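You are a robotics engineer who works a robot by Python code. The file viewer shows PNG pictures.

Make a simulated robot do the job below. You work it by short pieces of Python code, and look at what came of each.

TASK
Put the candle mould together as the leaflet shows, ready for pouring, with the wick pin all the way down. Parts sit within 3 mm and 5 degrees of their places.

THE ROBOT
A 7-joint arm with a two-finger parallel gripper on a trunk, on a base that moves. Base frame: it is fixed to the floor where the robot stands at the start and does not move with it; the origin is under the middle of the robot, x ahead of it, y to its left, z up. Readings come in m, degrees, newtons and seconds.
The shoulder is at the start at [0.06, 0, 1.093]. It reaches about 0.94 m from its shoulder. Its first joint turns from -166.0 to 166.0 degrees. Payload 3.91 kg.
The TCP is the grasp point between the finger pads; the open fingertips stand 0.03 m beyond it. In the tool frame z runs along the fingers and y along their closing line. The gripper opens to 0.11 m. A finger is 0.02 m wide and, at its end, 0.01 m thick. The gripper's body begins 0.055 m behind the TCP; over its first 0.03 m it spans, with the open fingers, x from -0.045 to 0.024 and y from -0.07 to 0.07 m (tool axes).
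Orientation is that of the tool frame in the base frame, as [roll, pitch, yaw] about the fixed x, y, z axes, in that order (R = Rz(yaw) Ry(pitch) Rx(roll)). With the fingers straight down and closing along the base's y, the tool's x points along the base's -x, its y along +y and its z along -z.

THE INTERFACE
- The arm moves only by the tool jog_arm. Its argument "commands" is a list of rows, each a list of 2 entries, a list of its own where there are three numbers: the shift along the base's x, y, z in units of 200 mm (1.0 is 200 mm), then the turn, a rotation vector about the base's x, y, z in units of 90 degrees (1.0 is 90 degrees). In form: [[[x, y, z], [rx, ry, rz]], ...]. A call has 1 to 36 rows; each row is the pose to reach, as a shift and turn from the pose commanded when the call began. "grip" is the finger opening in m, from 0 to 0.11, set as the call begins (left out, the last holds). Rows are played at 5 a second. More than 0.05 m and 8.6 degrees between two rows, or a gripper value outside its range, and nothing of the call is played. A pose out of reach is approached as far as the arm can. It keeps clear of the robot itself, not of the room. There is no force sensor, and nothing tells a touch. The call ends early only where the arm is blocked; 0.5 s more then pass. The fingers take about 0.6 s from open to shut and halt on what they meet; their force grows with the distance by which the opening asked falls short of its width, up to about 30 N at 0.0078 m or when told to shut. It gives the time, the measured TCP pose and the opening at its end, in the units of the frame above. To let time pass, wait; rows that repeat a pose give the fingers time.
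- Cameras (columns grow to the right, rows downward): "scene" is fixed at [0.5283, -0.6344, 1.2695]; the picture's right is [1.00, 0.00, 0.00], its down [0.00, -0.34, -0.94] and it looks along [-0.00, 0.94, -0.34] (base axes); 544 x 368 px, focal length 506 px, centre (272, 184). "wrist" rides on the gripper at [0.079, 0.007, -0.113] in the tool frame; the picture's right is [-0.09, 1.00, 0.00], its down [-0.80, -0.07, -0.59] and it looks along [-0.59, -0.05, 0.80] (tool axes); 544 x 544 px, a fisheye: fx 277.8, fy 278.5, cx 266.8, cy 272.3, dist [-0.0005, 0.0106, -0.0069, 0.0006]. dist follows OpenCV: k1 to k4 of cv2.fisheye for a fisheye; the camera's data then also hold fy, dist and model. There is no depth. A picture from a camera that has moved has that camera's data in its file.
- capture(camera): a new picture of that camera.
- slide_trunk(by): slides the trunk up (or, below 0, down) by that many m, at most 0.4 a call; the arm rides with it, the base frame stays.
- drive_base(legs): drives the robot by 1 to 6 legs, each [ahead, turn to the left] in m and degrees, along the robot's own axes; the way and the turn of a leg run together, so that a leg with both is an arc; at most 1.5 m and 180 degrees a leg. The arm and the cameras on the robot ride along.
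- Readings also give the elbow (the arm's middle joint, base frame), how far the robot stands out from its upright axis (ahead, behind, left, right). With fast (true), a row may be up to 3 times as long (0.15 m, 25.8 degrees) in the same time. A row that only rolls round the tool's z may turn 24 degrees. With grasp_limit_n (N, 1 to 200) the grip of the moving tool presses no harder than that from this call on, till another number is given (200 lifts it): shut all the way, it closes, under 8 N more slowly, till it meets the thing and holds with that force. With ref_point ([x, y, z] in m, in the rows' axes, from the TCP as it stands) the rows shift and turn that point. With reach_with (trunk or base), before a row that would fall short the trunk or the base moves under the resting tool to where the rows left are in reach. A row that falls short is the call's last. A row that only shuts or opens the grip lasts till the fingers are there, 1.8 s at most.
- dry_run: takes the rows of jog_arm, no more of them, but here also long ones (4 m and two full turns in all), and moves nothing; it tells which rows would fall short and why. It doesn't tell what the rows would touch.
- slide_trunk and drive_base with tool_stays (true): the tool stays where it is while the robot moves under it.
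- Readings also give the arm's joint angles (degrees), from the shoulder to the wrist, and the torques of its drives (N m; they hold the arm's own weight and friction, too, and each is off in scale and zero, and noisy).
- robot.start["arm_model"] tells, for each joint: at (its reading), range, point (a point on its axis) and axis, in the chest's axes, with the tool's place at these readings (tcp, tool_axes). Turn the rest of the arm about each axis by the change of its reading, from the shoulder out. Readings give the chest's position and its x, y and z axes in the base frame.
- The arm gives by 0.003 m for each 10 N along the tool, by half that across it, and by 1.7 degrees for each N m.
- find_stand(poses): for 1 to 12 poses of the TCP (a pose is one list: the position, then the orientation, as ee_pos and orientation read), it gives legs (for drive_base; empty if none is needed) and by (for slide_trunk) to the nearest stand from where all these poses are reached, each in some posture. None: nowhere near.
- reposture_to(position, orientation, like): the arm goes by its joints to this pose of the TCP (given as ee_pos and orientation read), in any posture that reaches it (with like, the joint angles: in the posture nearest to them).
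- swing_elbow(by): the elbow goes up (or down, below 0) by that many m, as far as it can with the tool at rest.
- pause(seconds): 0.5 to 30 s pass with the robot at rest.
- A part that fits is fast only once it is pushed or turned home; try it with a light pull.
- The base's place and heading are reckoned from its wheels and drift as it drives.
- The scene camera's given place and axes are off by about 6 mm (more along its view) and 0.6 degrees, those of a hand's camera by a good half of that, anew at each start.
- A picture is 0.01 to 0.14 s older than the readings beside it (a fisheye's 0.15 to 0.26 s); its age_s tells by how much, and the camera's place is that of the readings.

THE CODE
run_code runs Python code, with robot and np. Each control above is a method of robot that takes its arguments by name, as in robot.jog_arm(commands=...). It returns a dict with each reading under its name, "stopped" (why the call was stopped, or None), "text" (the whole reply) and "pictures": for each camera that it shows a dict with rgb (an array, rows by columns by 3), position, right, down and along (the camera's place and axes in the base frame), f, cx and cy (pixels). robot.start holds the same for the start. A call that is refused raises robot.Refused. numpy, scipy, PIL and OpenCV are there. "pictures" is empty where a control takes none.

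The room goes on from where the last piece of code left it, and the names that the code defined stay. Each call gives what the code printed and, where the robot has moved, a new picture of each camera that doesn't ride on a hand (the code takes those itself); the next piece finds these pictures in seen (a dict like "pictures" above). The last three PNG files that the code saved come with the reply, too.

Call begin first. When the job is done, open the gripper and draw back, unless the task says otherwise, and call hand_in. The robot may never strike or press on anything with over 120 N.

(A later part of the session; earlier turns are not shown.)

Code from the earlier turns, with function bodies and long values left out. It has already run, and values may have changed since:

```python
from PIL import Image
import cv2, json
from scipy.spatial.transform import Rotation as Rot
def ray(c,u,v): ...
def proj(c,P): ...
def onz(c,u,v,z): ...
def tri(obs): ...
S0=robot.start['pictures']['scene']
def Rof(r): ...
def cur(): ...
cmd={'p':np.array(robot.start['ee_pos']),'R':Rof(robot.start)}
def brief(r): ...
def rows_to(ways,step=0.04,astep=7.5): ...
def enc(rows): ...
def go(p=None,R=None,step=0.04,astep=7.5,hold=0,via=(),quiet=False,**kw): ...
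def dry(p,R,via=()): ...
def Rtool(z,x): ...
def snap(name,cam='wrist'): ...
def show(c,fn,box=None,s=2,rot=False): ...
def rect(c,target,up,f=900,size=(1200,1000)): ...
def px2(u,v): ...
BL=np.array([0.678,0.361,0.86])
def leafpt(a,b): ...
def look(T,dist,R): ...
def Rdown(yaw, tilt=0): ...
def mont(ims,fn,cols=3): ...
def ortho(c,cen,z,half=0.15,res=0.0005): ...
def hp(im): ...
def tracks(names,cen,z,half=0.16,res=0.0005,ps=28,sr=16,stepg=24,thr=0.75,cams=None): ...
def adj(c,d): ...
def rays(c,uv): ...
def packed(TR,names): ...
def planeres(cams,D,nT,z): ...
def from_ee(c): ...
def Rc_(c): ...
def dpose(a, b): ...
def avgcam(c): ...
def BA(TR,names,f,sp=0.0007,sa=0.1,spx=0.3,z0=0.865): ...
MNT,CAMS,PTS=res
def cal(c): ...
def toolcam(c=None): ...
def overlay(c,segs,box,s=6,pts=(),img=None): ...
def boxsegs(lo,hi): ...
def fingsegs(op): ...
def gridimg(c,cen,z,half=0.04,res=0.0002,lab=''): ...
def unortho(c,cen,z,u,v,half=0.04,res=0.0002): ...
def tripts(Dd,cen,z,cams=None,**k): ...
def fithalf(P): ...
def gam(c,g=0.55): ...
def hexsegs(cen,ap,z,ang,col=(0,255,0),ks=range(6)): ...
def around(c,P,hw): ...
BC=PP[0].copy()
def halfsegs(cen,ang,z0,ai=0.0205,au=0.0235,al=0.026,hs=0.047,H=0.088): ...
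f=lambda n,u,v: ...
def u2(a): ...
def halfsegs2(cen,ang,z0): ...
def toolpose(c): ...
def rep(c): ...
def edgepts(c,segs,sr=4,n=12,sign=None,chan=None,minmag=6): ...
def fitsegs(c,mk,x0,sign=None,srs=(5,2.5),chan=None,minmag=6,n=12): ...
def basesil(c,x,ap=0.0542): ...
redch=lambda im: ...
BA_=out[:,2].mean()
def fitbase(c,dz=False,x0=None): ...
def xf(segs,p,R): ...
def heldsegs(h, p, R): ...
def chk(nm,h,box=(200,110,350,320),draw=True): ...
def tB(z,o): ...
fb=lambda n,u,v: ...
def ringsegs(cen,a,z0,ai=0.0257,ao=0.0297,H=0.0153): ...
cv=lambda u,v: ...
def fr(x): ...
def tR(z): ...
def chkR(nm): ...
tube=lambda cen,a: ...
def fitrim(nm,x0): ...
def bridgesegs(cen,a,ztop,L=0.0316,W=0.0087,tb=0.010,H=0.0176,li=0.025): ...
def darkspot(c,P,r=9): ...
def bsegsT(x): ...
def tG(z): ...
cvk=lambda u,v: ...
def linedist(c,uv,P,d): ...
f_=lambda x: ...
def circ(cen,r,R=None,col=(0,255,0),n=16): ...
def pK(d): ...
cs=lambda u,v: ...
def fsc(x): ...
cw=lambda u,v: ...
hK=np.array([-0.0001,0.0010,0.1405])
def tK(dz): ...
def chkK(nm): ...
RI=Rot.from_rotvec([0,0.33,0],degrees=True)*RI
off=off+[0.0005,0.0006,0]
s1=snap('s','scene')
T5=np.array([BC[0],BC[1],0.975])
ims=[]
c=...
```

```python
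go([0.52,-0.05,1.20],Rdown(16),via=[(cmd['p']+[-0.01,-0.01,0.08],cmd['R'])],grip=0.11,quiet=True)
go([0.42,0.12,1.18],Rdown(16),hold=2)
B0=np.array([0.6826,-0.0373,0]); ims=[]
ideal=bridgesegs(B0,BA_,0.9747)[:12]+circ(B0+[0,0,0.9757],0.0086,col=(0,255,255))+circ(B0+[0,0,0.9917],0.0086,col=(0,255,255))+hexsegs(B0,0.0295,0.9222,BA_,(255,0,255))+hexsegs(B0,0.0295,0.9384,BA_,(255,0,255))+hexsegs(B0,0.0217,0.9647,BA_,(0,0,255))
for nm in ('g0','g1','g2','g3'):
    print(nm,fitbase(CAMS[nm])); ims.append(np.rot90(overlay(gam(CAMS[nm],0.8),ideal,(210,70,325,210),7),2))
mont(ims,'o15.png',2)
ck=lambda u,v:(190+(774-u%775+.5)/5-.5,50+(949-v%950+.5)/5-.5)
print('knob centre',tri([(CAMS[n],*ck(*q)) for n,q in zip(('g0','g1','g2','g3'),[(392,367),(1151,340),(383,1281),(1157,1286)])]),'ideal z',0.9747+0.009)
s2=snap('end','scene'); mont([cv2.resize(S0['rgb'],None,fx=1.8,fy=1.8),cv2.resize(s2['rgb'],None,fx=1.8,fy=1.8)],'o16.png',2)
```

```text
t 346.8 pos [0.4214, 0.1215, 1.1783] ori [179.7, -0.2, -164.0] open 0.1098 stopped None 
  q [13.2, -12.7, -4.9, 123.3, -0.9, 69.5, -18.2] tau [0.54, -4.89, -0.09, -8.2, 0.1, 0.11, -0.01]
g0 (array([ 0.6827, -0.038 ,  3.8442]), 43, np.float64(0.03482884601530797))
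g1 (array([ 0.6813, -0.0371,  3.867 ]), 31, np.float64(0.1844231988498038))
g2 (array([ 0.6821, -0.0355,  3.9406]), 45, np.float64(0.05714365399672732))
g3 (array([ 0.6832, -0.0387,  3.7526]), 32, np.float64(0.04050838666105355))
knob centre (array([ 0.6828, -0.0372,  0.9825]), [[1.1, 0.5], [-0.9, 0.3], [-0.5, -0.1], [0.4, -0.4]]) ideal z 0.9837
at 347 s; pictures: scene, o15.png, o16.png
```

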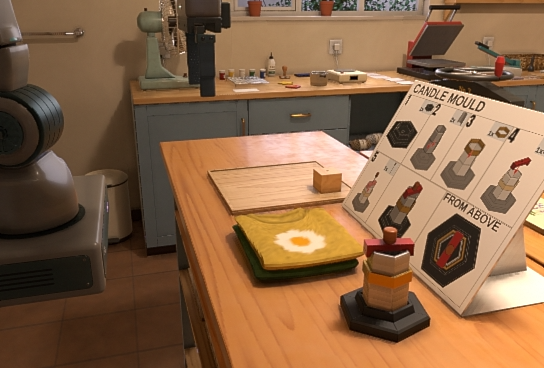

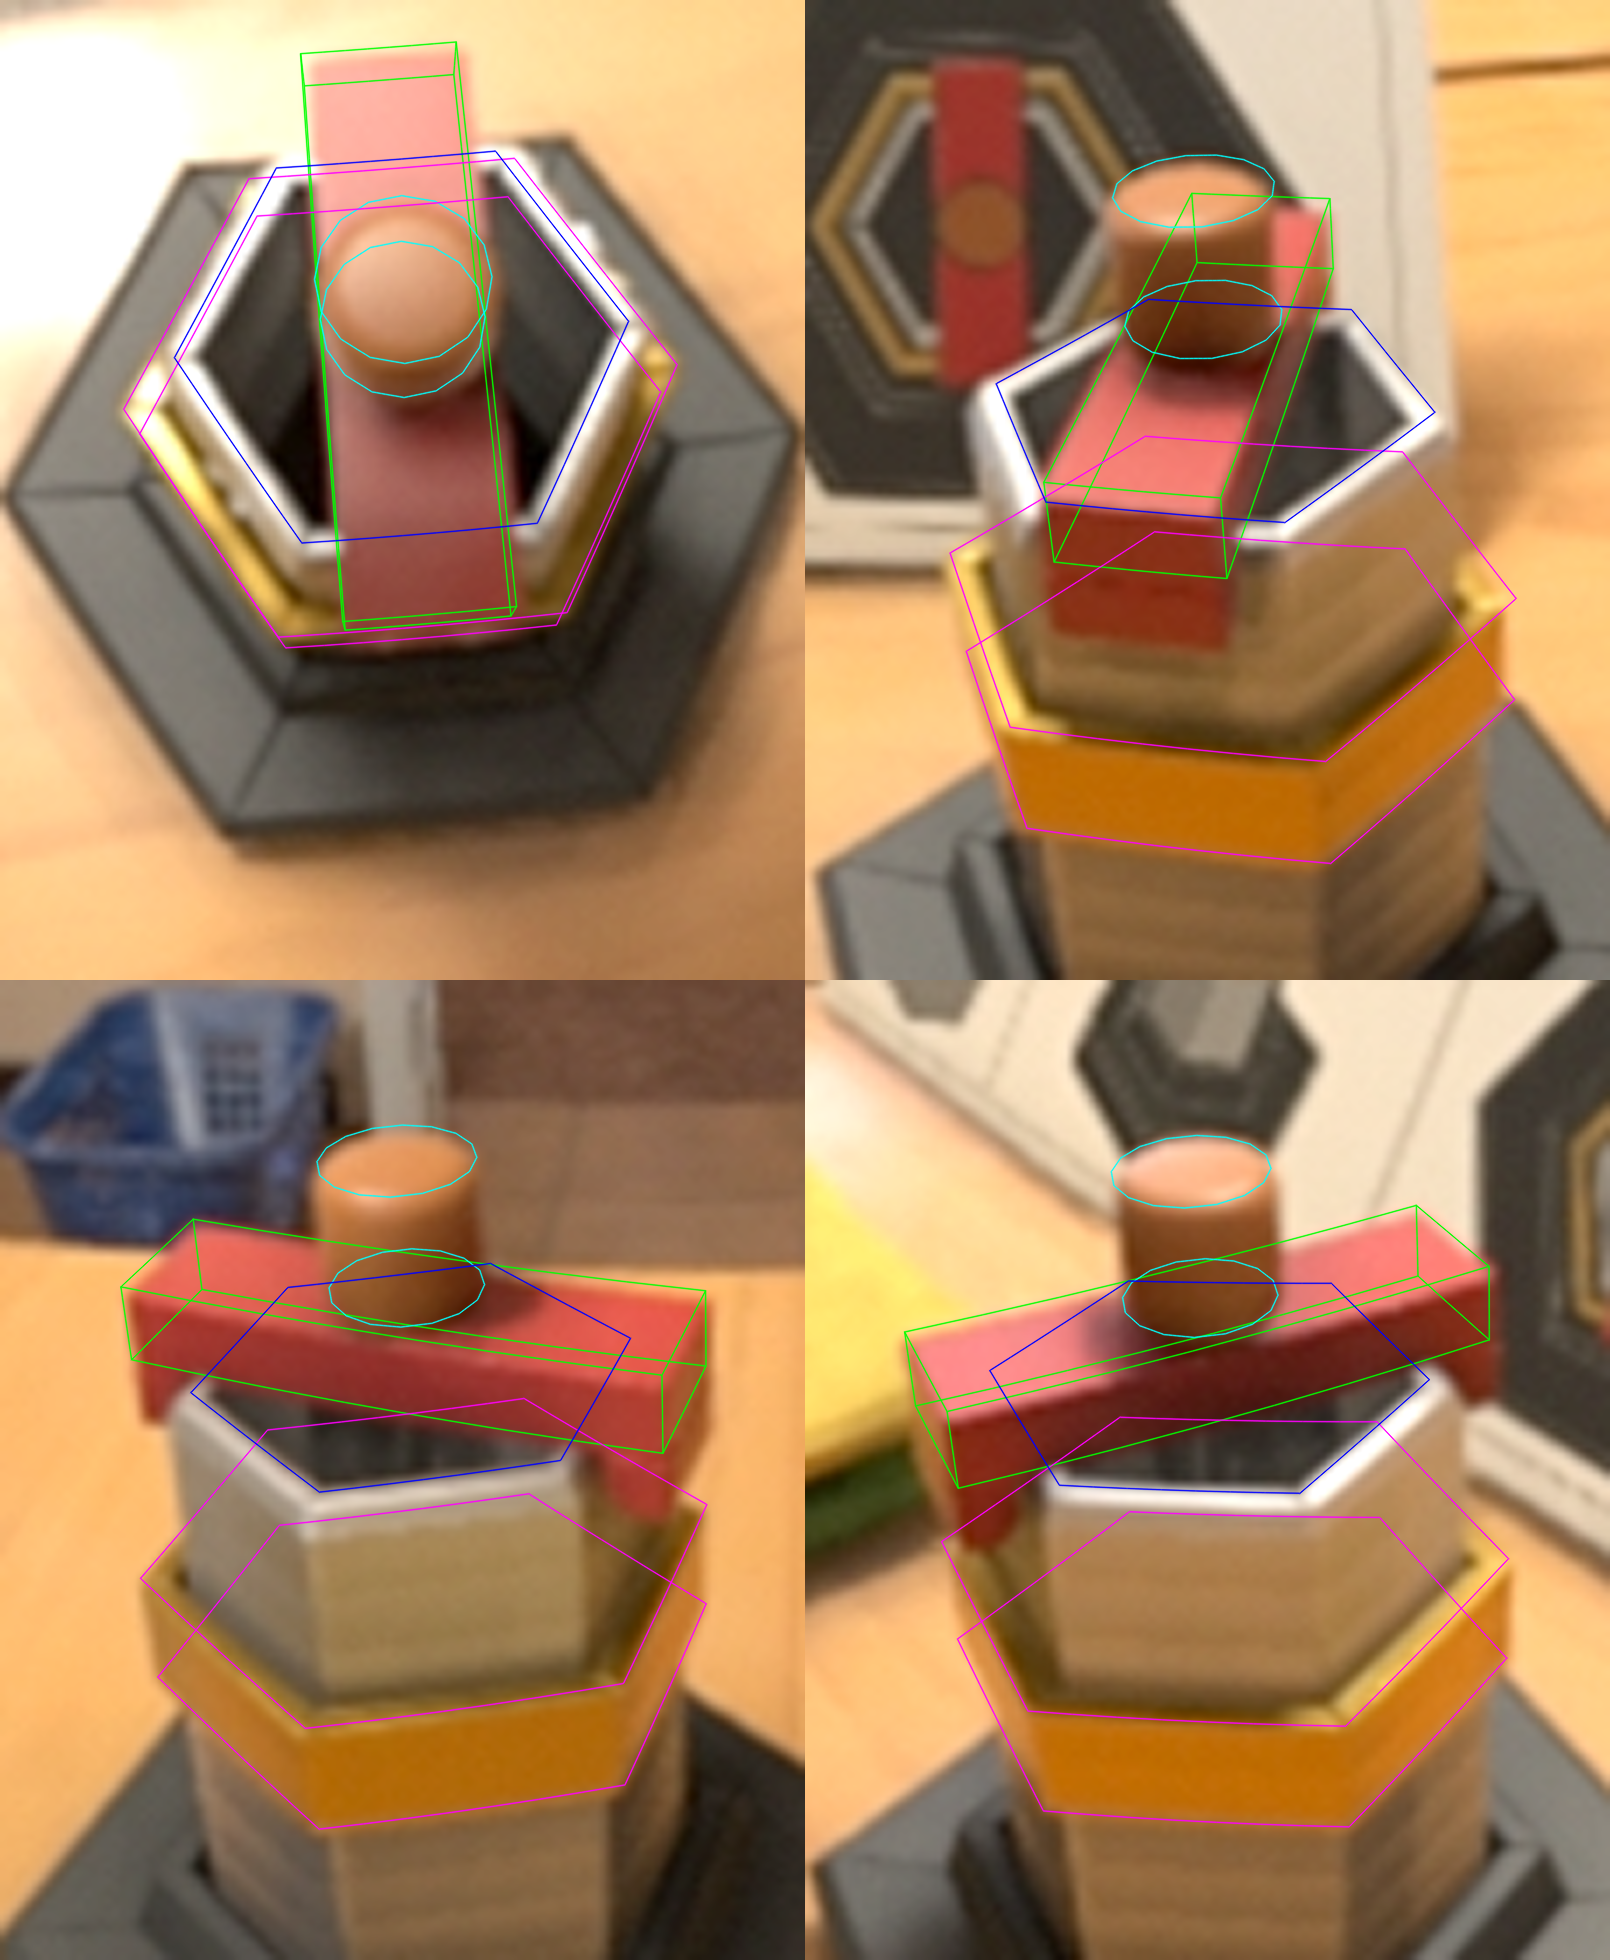

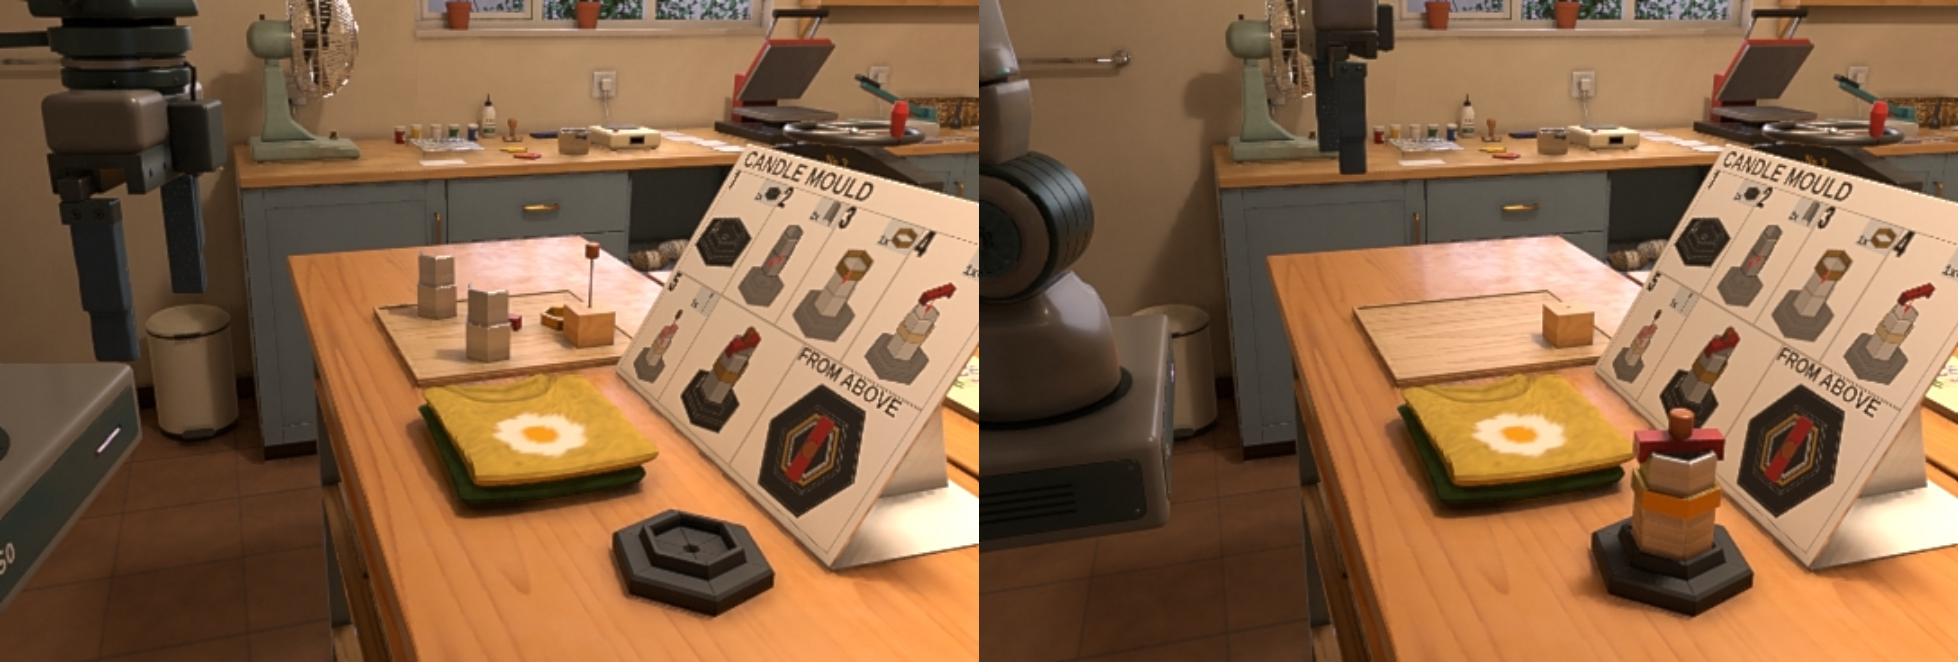

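Request:
hand_in()

```text
Handed in.
```

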